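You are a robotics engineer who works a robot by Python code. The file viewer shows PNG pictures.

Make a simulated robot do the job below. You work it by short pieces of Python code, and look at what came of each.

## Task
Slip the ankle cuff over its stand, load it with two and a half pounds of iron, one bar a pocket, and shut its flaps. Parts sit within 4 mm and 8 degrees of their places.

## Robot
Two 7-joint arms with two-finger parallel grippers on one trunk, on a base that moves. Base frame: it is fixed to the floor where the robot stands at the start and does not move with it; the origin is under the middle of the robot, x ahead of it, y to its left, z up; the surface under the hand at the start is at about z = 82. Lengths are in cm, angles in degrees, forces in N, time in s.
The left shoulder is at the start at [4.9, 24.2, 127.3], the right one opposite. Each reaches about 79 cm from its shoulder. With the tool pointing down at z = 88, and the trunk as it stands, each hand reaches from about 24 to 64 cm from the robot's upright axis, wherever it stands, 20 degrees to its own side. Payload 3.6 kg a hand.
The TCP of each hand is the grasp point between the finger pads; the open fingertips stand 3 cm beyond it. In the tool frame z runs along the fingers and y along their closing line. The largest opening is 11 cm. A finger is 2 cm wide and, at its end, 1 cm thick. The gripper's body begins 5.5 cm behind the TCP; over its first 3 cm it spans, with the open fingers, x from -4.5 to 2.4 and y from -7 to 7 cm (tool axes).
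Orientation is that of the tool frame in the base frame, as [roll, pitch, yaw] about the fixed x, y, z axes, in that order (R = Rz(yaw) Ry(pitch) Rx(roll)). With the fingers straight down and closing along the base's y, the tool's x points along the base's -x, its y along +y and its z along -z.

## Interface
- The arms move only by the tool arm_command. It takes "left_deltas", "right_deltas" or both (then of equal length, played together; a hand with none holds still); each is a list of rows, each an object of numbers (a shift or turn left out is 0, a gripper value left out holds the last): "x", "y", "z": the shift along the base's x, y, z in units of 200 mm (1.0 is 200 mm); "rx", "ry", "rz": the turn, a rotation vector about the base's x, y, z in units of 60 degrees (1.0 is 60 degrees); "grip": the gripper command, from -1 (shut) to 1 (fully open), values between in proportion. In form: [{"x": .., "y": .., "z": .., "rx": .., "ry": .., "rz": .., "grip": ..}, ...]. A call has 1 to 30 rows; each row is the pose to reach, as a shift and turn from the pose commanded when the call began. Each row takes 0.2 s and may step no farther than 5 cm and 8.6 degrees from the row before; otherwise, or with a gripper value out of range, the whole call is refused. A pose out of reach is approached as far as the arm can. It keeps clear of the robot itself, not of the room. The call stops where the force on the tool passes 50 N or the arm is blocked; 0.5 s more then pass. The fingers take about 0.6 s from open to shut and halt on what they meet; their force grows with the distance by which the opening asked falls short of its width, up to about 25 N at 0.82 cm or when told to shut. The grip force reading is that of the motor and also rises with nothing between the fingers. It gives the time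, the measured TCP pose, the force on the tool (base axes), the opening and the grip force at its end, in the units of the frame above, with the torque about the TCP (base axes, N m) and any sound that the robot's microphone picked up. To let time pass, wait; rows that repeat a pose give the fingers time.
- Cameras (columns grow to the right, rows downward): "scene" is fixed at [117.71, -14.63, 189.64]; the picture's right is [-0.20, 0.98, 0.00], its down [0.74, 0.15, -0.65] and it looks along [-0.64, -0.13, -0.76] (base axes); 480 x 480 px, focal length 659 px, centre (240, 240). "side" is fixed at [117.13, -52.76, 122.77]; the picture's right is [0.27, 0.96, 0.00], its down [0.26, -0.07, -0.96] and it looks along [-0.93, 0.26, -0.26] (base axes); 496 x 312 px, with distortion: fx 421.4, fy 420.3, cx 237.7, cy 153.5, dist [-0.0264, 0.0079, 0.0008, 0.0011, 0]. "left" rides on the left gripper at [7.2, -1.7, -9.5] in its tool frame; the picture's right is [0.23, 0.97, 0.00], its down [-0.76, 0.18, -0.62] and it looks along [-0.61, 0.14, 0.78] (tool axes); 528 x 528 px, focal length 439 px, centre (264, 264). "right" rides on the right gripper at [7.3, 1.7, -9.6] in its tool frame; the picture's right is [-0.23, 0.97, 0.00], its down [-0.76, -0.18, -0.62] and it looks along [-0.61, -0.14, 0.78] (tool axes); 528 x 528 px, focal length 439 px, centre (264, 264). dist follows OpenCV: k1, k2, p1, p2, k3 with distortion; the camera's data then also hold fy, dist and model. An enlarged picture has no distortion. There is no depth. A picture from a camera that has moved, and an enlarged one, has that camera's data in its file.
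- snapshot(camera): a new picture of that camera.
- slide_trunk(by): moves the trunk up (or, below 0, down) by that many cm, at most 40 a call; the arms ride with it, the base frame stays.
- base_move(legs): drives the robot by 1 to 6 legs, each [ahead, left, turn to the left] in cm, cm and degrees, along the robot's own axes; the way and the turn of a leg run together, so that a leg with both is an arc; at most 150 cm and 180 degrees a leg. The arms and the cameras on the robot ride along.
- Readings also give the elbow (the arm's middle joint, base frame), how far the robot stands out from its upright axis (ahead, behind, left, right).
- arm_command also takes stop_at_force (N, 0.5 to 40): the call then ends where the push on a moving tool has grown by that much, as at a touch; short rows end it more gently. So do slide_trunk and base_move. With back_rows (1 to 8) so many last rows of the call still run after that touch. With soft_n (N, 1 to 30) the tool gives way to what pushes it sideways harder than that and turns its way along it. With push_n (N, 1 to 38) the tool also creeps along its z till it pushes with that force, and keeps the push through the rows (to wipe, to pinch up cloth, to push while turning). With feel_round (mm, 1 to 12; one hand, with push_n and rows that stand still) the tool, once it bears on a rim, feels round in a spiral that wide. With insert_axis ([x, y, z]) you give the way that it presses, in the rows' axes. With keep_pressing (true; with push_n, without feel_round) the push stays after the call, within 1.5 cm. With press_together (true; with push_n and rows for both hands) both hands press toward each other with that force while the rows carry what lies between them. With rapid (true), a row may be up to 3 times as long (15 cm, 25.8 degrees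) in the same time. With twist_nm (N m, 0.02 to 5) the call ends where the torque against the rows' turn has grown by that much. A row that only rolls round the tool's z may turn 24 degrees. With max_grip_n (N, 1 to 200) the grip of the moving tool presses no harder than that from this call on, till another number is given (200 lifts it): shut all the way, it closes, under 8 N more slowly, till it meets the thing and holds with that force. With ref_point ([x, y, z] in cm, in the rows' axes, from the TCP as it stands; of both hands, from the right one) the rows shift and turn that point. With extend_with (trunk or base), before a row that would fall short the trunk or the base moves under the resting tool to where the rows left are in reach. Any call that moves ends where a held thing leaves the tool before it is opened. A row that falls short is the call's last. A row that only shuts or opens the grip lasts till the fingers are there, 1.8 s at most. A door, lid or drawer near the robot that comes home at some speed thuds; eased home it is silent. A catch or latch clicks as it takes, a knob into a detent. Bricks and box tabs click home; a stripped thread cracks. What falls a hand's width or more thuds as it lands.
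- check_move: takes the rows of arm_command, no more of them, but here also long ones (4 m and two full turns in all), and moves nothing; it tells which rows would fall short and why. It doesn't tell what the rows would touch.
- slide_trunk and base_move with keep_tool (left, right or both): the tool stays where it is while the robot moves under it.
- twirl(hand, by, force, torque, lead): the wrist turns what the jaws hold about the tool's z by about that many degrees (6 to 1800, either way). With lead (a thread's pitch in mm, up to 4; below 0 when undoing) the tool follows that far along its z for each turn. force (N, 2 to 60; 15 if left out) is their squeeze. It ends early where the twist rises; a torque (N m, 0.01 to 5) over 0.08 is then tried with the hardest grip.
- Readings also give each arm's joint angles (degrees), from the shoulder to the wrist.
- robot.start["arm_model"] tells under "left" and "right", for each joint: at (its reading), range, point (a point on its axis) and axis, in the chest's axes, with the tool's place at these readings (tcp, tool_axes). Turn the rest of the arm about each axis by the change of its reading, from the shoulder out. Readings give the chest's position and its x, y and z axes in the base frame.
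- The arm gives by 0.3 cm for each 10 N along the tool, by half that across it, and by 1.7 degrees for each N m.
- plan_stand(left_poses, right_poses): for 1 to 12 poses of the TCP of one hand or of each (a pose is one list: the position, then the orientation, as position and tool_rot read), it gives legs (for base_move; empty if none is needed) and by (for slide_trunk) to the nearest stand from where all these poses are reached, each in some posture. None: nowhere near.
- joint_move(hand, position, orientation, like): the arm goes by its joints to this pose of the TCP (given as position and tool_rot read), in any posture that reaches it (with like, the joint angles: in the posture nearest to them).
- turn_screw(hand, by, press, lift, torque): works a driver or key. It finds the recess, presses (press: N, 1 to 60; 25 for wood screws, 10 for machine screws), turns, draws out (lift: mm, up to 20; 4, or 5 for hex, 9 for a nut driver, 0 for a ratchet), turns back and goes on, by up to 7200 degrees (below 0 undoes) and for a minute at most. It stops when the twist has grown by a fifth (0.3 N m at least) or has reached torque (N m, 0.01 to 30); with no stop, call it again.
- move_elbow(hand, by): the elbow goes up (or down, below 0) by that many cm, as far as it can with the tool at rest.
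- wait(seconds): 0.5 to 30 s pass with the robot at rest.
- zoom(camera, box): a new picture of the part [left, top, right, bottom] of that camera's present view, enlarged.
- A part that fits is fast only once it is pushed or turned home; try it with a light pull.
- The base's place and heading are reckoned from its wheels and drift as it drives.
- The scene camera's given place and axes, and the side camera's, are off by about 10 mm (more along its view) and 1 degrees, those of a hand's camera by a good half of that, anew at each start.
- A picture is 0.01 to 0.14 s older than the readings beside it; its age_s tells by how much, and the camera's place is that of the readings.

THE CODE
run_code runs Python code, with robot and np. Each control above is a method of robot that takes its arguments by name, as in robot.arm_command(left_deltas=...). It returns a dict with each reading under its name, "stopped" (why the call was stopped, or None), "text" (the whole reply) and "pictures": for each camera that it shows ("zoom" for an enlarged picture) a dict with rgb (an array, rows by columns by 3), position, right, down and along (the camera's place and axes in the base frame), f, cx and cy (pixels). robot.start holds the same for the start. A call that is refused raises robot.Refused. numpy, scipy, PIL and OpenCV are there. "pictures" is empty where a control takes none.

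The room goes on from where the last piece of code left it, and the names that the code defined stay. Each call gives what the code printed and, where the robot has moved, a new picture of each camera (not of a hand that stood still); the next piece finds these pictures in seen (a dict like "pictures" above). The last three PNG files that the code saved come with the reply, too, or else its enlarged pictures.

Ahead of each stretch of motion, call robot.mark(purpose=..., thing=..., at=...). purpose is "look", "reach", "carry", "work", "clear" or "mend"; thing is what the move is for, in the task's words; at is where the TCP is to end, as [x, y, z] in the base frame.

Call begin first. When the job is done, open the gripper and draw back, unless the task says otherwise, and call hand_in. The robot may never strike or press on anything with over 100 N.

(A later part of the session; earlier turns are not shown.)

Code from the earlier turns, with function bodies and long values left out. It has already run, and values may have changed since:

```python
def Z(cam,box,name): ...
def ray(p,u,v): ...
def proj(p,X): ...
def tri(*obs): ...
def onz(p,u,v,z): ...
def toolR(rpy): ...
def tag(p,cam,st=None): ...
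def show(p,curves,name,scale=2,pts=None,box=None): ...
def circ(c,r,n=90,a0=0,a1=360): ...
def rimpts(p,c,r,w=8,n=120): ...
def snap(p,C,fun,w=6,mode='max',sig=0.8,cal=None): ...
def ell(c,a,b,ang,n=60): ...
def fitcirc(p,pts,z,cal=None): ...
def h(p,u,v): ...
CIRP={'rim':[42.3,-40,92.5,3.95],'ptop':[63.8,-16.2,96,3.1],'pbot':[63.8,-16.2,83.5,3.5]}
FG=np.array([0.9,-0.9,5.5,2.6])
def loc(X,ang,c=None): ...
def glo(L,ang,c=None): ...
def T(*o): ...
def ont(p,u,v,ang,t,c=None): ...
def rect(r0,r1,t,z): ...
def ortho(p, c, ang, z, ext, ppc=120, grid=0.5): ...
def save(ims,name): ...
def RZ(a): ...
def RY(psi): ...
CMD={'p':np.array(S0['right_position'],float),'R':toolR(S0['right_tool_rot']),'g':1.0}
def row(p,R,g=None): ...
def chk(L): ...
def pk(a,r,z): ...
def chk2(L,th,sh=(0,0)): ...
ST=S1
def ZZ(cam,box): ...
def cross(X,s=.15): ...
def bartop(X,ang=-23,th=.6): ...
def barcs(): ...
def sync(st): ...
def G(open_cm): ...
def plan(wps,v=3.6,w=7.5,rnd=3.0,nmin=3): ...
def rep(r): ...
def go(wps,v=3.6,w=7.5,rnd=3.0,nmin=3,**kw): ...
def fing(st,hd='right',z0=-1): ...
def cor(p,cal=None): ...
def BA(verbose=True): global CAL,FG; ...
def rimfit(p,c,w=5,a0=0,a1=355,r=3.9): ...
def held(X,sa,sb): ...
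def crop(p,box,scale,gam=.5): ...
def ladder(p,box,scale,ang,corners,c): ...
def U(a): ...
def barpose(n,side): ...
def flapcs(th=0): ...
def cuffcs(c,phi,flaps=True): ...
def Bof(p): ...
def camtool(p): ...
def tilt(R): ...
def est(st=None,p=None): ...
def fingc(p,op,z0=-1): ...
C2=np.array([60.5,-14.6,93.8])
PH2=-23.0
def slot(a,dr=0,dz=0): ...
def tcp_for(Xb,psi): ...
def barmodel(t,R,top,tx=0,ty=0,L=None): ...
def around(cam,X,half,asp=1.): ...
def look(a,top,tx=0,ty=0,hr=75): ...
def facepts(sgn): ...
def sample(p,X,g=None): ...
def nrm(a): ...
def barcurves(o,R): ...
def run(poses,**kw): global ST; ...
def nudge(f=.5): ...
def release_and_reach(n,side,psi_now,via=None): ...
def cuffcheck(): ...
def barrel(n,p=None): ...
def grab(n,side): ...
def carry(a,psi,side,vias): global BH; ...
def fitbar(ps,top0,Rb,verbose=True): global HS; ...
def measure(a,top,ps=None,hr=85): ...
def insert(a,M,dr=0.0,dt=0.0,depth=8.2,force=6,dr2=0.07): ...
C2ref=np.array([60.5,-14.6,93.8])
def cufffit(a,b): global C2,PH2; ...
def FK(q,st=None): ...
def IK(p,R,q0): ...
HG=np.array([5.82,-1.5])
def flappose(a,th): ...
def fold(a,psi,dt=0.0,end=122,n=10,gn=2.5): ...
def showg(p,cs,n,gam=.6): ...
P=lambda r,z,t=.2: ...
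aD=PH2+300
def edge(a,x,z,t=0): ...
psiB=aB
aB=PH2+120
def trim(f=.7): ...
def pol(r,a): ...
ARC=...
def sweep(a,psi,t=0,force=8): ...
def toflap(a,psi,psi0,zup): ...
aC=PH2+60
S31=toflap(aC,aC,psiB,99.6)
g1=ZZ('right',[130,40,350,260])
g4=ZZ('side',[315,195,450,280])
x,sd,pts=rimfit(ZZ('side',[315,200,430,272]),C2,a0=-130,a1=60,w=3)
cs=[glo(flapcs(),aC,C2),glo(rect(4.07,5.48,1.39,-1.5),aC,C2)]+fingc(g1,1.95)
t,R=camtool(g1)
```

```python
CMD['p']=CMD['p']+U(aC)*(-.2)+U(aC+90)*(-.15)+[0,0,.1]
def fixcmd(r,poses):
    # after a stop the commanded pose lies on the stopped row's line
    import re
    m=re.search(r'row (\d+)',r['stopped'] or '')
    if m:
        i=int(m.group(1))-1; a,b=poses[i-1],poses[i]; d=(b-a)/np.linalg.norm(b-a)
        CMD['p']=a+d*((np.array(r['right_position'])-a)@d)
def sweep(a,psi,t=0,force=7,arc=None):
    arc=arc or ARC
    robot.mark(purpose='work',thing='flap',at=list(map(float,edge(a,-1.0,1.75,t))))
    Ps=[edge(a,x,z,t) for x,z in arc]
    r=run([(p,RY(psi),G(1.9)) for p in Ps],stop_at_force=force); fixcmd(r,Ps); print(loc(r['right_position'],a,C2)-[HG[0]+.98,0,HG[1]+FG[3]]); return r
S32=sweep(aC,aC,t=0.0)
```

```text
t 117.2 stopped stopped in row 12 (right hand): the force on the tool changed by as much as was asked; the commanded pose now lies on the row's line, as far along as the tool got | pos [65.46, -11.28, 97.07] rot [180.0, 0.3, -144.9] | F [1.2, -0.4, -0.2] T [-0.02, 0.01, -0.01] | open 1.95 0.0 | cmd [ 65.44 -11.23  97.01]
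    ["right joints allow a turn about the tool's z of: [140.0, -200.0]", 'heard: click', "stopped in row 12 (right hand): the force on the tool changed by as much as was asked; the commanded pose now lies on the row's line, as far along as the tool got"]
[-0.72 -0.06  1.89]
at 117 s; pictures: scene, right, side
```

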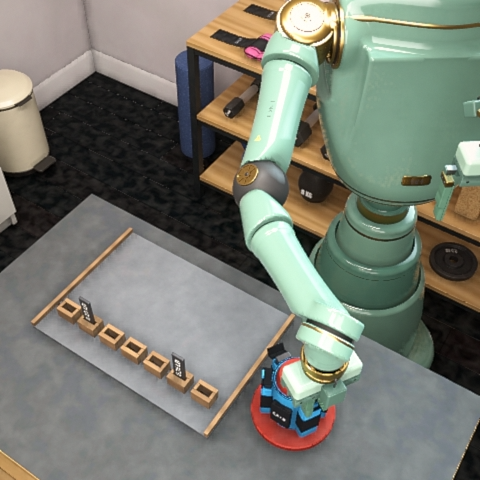

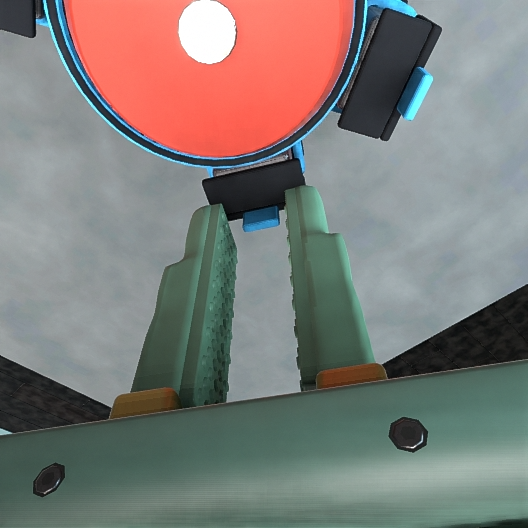

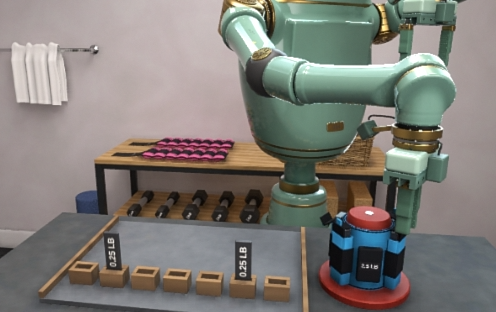

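```python
def shut(a,back=0):
    P=np.array([[0,0],[0,1.65],[-1.6,1.65]]);an=np.radians(-back)
    P=P@np.array([[np.cos(an),np.sin(an)],[-np.sin(an),np.cos(an)]])+HG
    return glo(np.array([[r,-1.58,z] for r,z in P]+[[r,1.58,z] for r,z in P[::-1]]),a,C2)
g4=ZZ('side',[325,200,420,260]);g1=ZZ('right',[170,0,460,290])
cs=[shut(a) for a in(aD,aC,aB)]
showg(g4,cs,'a1',.65);showg(g1,cs,'a2',.65)
```

```text
at 117 s; pictures: a1.png, a2.png
```

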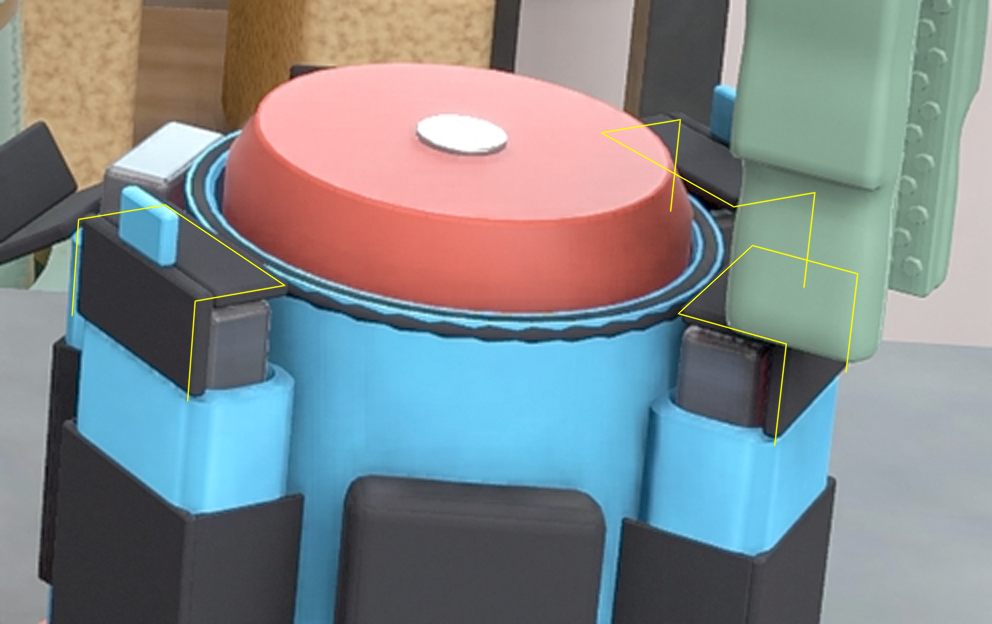

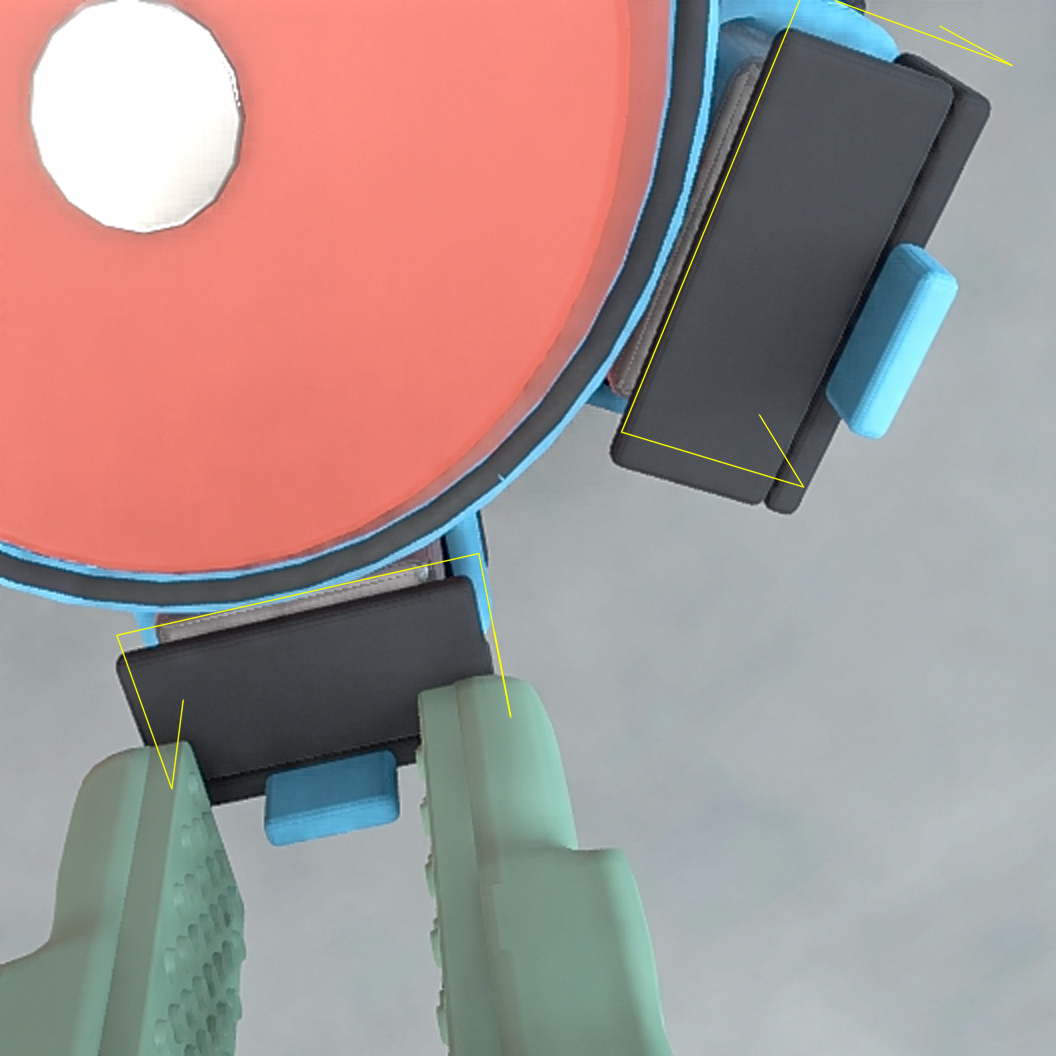

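```python
def toflap(a,psi,psi0,zup,z0=-.45):
    pre=edge(a,2.75,z0)
    robot.mark(purpose='reach',thing='flap',at=list(map(float,pre)))
    p=CMD['p'].copy()
    return go([(np.r_[p[:2],zup],RY(psi0),G(1.9),1.0),(np.r_[(pre+U(a)*.35)[:2],zup],RY(psi),G(1.9),2.4),(pre,RY(psi),G(1.9))],v=2.6)
aE=PH2+240
S33=toflap(aE,aE-180,aC,100.2,-.75)
```

```text
t 119.9 stopped None | pos [52.8, -20.12, 94.29] rot [179.8, -0.1, -144.8] | F [-0.1, 0.0, 0.4] T [0.03, -0.04, 0.0] | open 1.96 0.1 | cmd [ 52.66 -20.24  94.43]
    ["right joints allow a turn about the tool's z of: [120.0, -230.0]"]
at 120 s; pictures: scene, right, side
```

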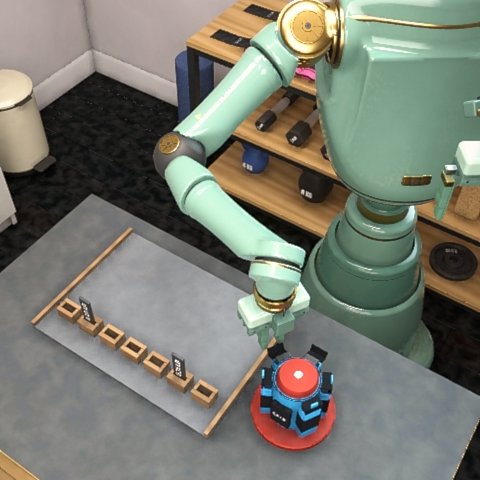

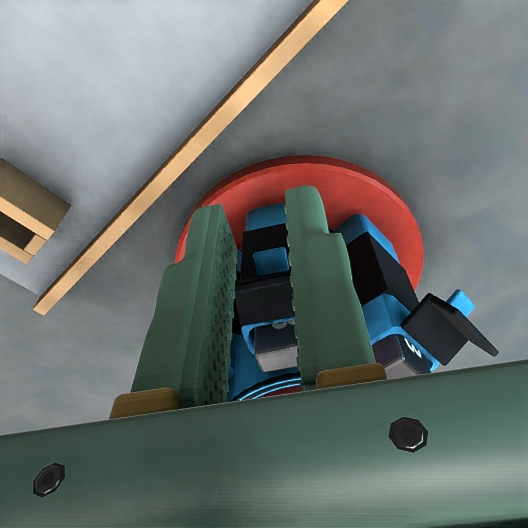

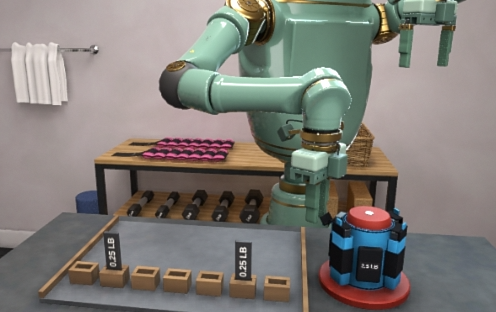

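```python
cufffit(ZZ('scene',[245,335,350,440]),ZZ('side',[315,200,430,272]));aE=PH2+240
g1=ZZ('right',[170,170,390,390]);g4=ZZ('side',[285,190,380,250]);g3=ZZ('scene',[240,315,345,420])
cs=[glo(flapcs(-6),aE,C2),glo(rect(4.07,5.48,1.39,-1.5),aE,C2)]+fingc(g1,1.95)
showg(g1,cs,'a1');showg(g4,cs,'a2',.75);showg(g3,cs,'a3',.8)
t,R=camtool(g1);print(loc(t,aE,C2),loc(CMD['p'],aE,C2),loc(ST['right_position'],aE,C2))
```

```text
cuff [ 60.46 -14.73  93.8 ] -24.799999999999784 [[-24.8   1. ]
 [-24.8   1. ]]
[9.5  0.06 0.51] [9.55 0.   0.63] [ 9.36 -0.02  0.49]
at 120 s; pictures: a1.png, a2.png, a3.png
```

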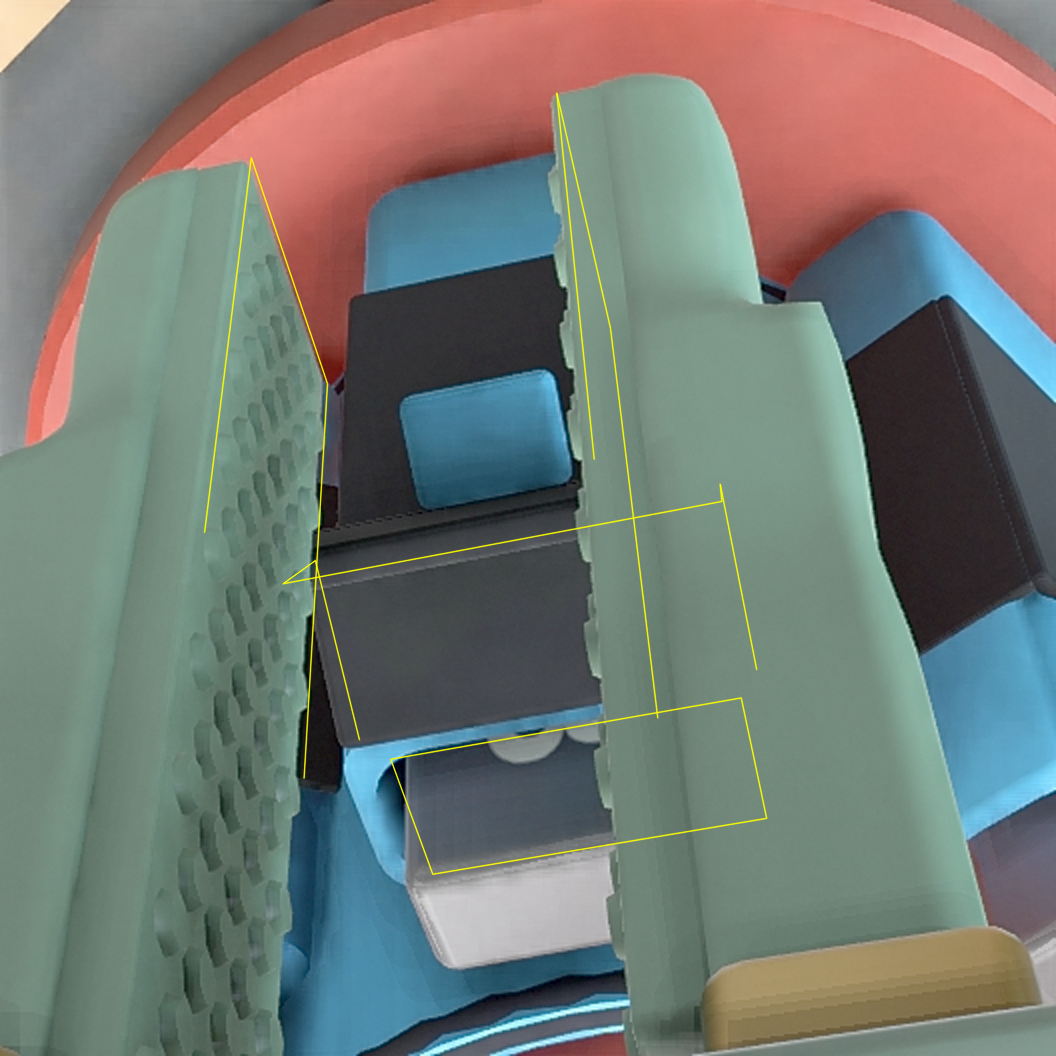

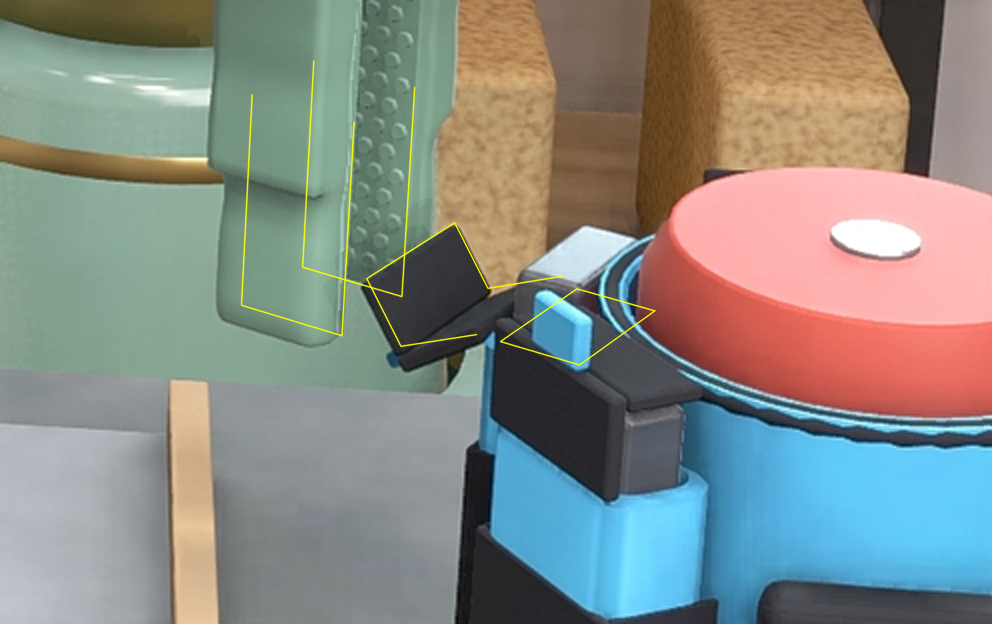

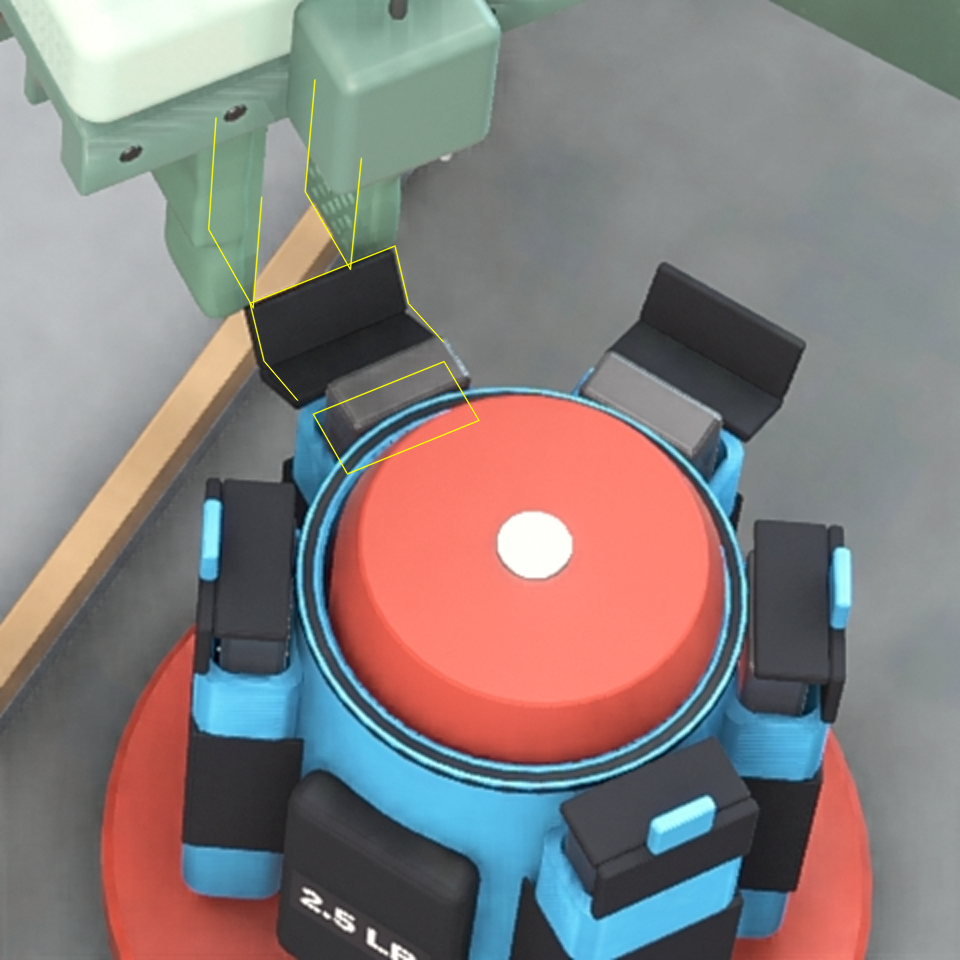

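```python
trim(.6)
ARC2=[(2.45,-.58),(2.25,-.2),(2.1,.2)]+ARC[2:]
S34=sweep(aE,aE-180,t=0.1,force=8,arc=ARC2)
```

```text
actual-cmd [ 0.11  0.05 -0.13]
t 123.3 stopped stopped in row 14 (right hand): the force on the tool changed by as much as was asked; the commanded pose now lies on the row's line, as far along as the tool got | pos [55.77, -18.15, 96.95] rot [179.9, 0.0, -144.8] | F [-1.3, -1.3, 2.0] T [-0.07, -0.01, 0.01] | open 1.96 0.2 | cmd [ 55.75 -18.18  96.88]
    ["right joints allow a turn about the tool's z of: [120.0, -230.0]", 'heard: click', "stopped in row 14 (right hand): the force on the tool changed by as much as was asked; the commanded pose now lies on the row's line, as far along as the tool got"]
[-1.    0.09  1.77]
at 123 s; pictures: scene, right, side
```

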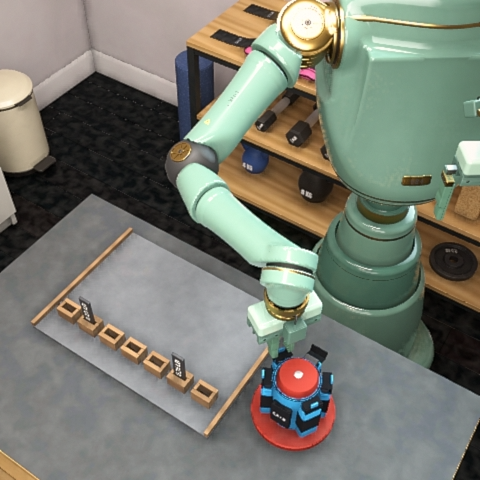

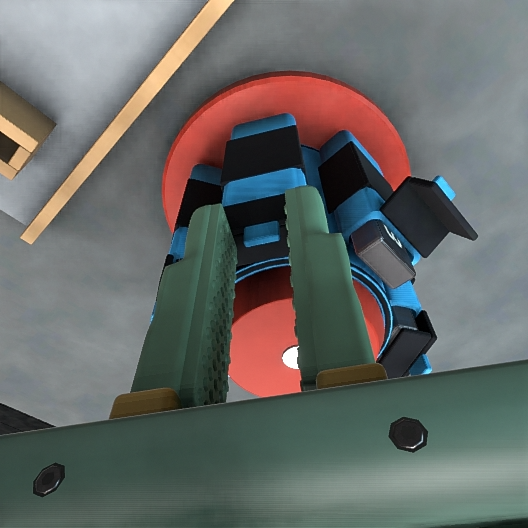

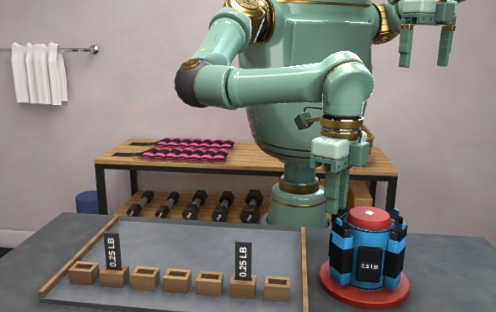

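```python
aA=PH2+180
S35=toflap(aA,aA-180,aE-180,99.5,-.55)
```

```text
t 126.1 stopped None | pos [51.73, -10.57, 94.68] rot [-179.8, 0.0, 155.5] | F [0.4, 0.6, 0.1] T [-0.03, -0.01, -0.03] | open 1.96 0.0 | cmd [ 51.79 -10.73  94.63]
    ["right joints allow a turn about the tool's z of: [50.0, -300.0]"]
at 126 s; pictures: scene, right, side
```

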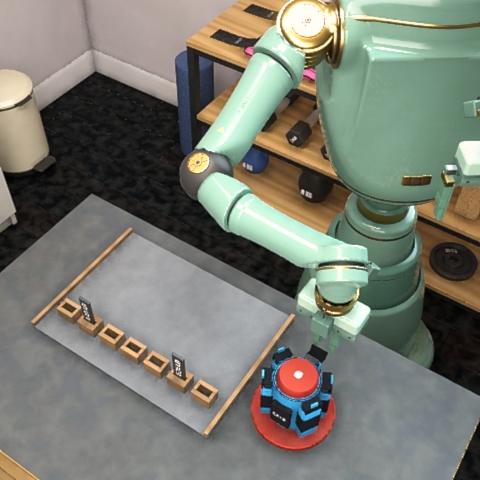

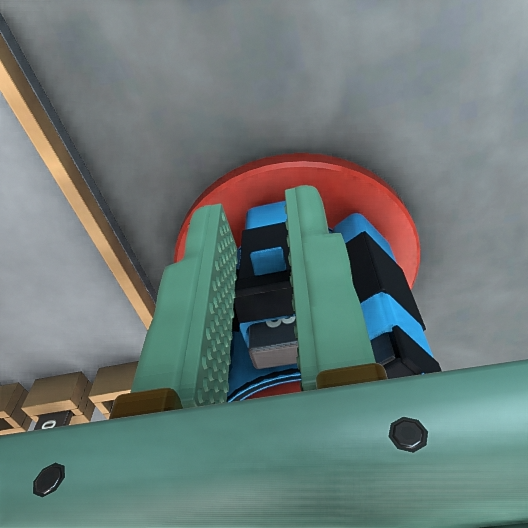

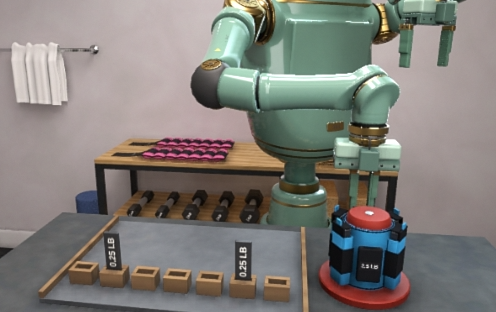

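```python
trim(.6)
S36=sweep(aA,aA-180,t=0.0,force=8,arc=[(2.45,-.35)]+ARC[1:])
```

```text
actual-cmd [0.04 0.15 0.05]
t 129.3 stopped stopped in row 13 (right hand): the force on the tool changed by as much as was asked; the commanded pose now lies on the row's line, as far along as the tool got | pos [55.23, -12.27, 97.07] rot [180.0, -0.1, 155.0] | F [0.4, -0.4, 1.4] T [0.0, -0.01, 0.02] | open 1.96 0.4 | cmd [ 55.13 -12.27  96.9 ]
    ["right joints allow a turn about the tool's z of: [50.0, -300.0]", 'heard: click', "stopped in row 13 (right hand): the force on the tool changed by as much as was asked; the commanded pose now lies on the row's line, as far along as the tool got"]
[-1.02 -0.04  1.89]
at 129 s; pictures: scene, right, side
```

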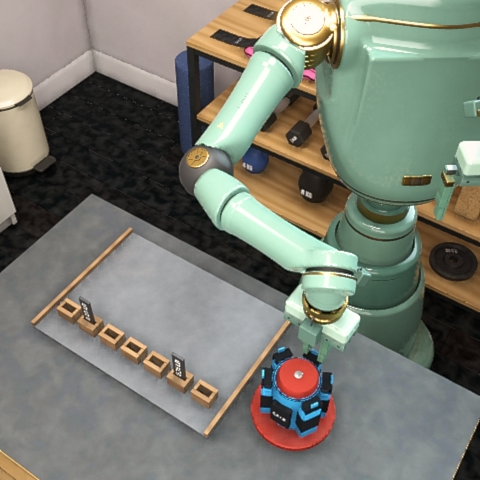

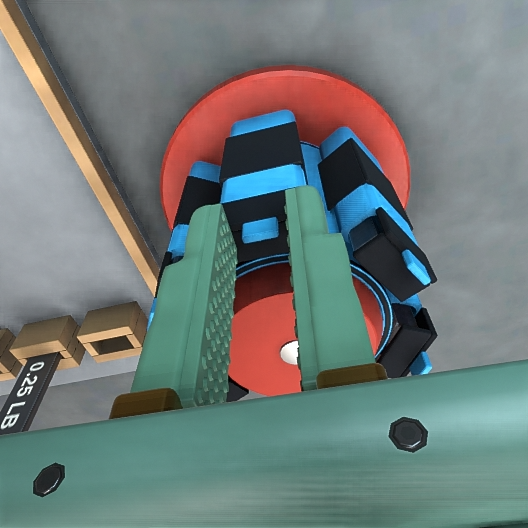

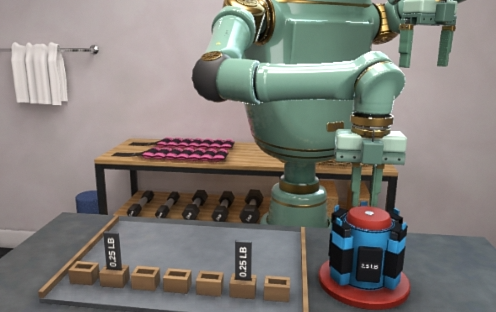

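```python
end=np.array([48.5,-15.0,112.0])
robot.mark(purpose='clear',thing='ankle cuff',at=list(map(float,end)))
p=CMD['p'].copy()
S37=go([(p+[0,0,5.5],RY(aA-180),G(1.9),2.5),(end,RY(-8),1.0)],v=3.2)
```

```text
t 131.3 stopped None | pos [48.7, -15.06, 112.04] rot [179.9, -0.2, 171.9] | F [-0.3, 0.2, 0.2] T [-0.01, -0.01, -0.02] | open 11.0 0.1 | cmd [ 48.5 -15.  112. ]
    ["right joints allow a turn about the tool's z of: [60.0, -320.0]"]
at 131 s; pictures: scene, right, side
```

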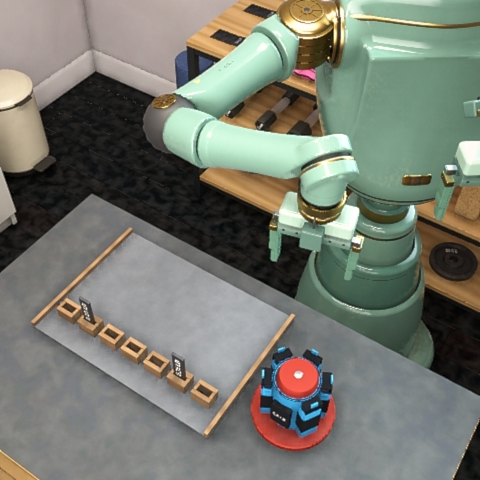

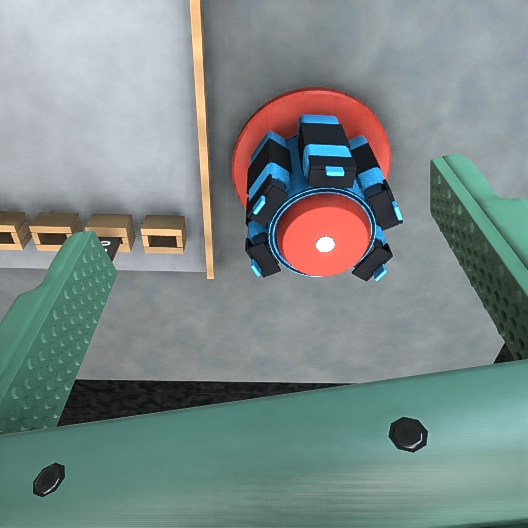

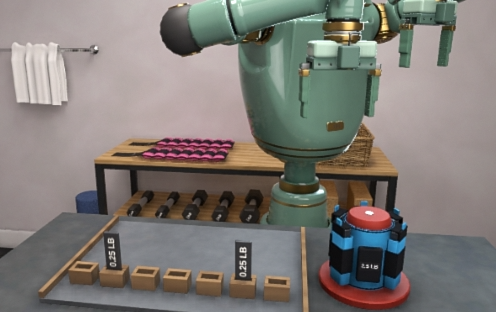

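```python
f1=ZZ('scene',[245,335,350,440]);f2=ZZ('side',[315,200,430,272]);cufffit(f1,f2)
f3=ZZ('right',[225,100,420,295]);f4=ZZ('scene',[254,340,342,428]);f5=ZZ('side',[305,200,435,312])
print('cuff off the post axis',np.hypot(*(C2[:2]-CIRP['ptop'][:2])))
def tab(a,back=0):
    P=np.array([[-.12,1.65],[-.12,2.5]]);an=np.radians(-back)
    P=P@np.array([[np.cos(an),np.sin(an)],[-np.sin(an),np.cos(an)]])+HG
    return glo(np.array([[r,-.55,z] for r,z in P]+[[r,.55,z] for r,z in P[::-1]]),a,C2)
cs=[shut(PH2+60*k) for k in range(1,6)]+[tab(PH2+60*k) for k in range(1,6)]
showg(f4,cs,'a1',.7);showg(f3,cs,'a2',.7);showg(f5,[],'a3',.75)
```

```text
cuff [ 60.46 -14.73  93.8 ] -24.799999999999784 [[-24.8   1. ]
 [-24.8   1. ]]
cuff off the post axis 0.12292258021889835
at 131 s; pictures: a1.png, a2.png, a3.png
```

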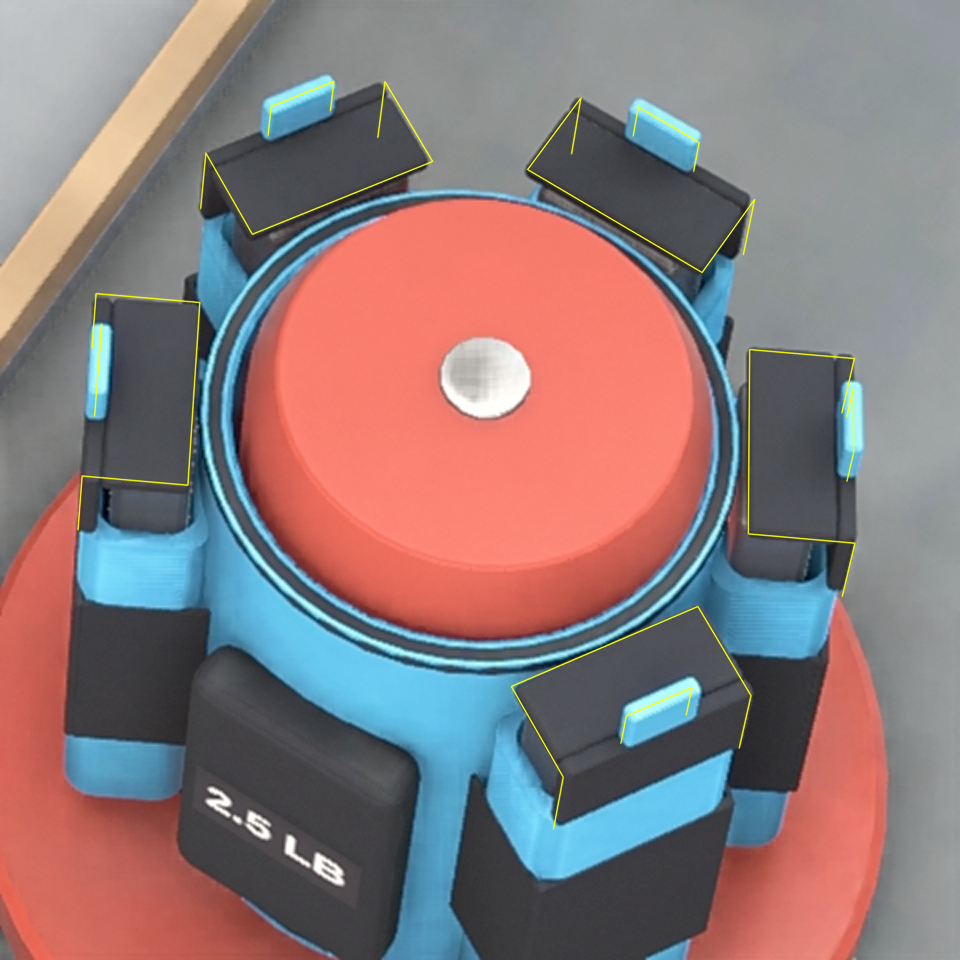

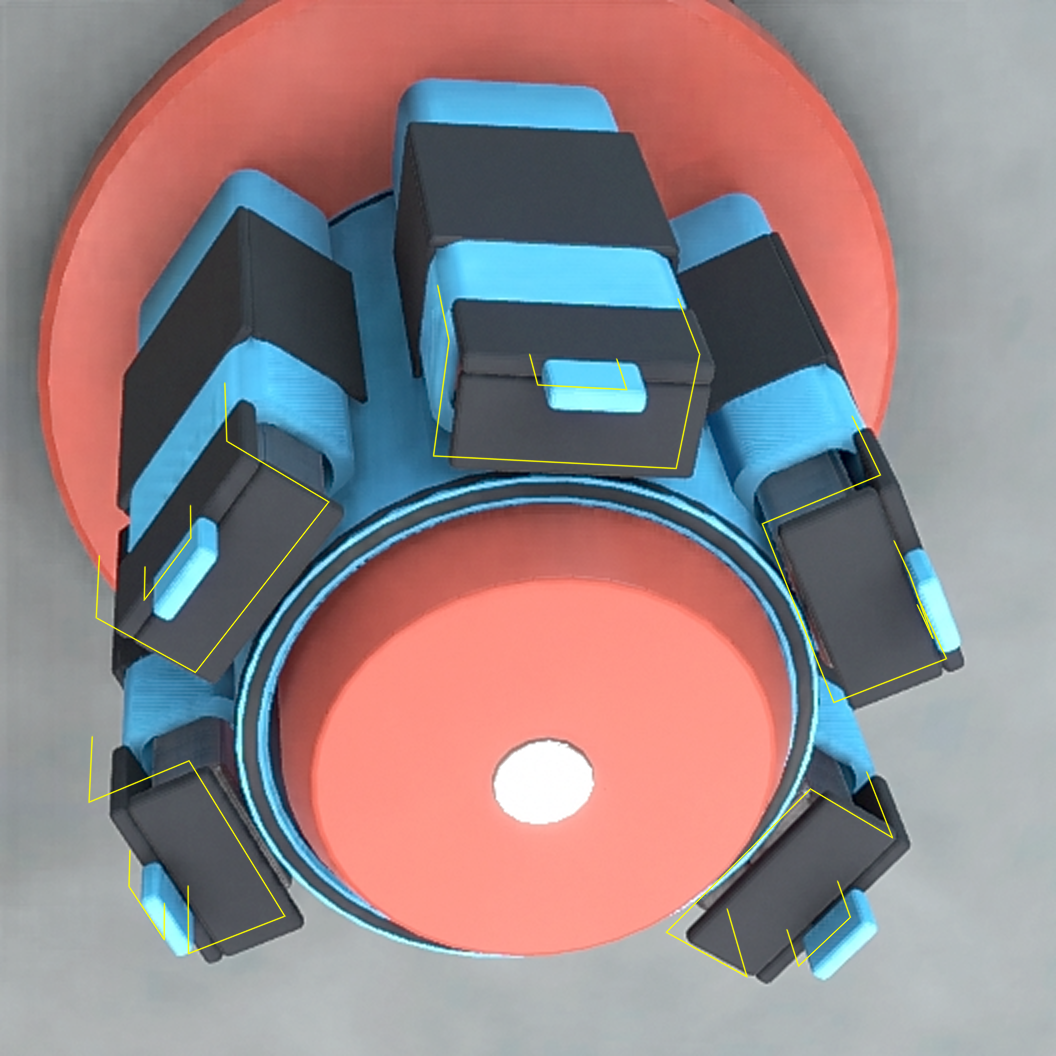

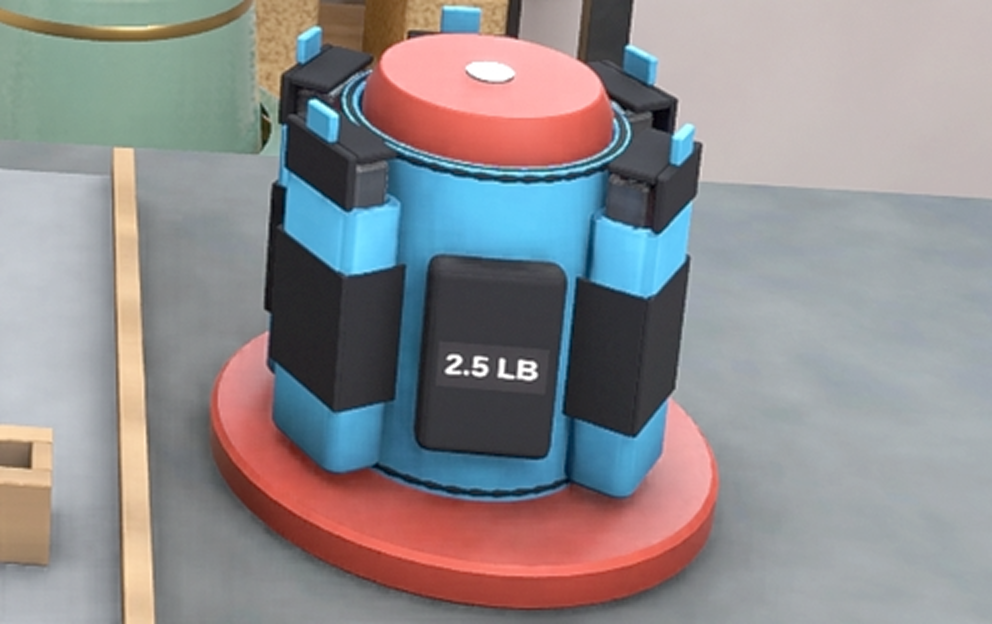

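Request:
hand_in()

```text
Handed in.
```

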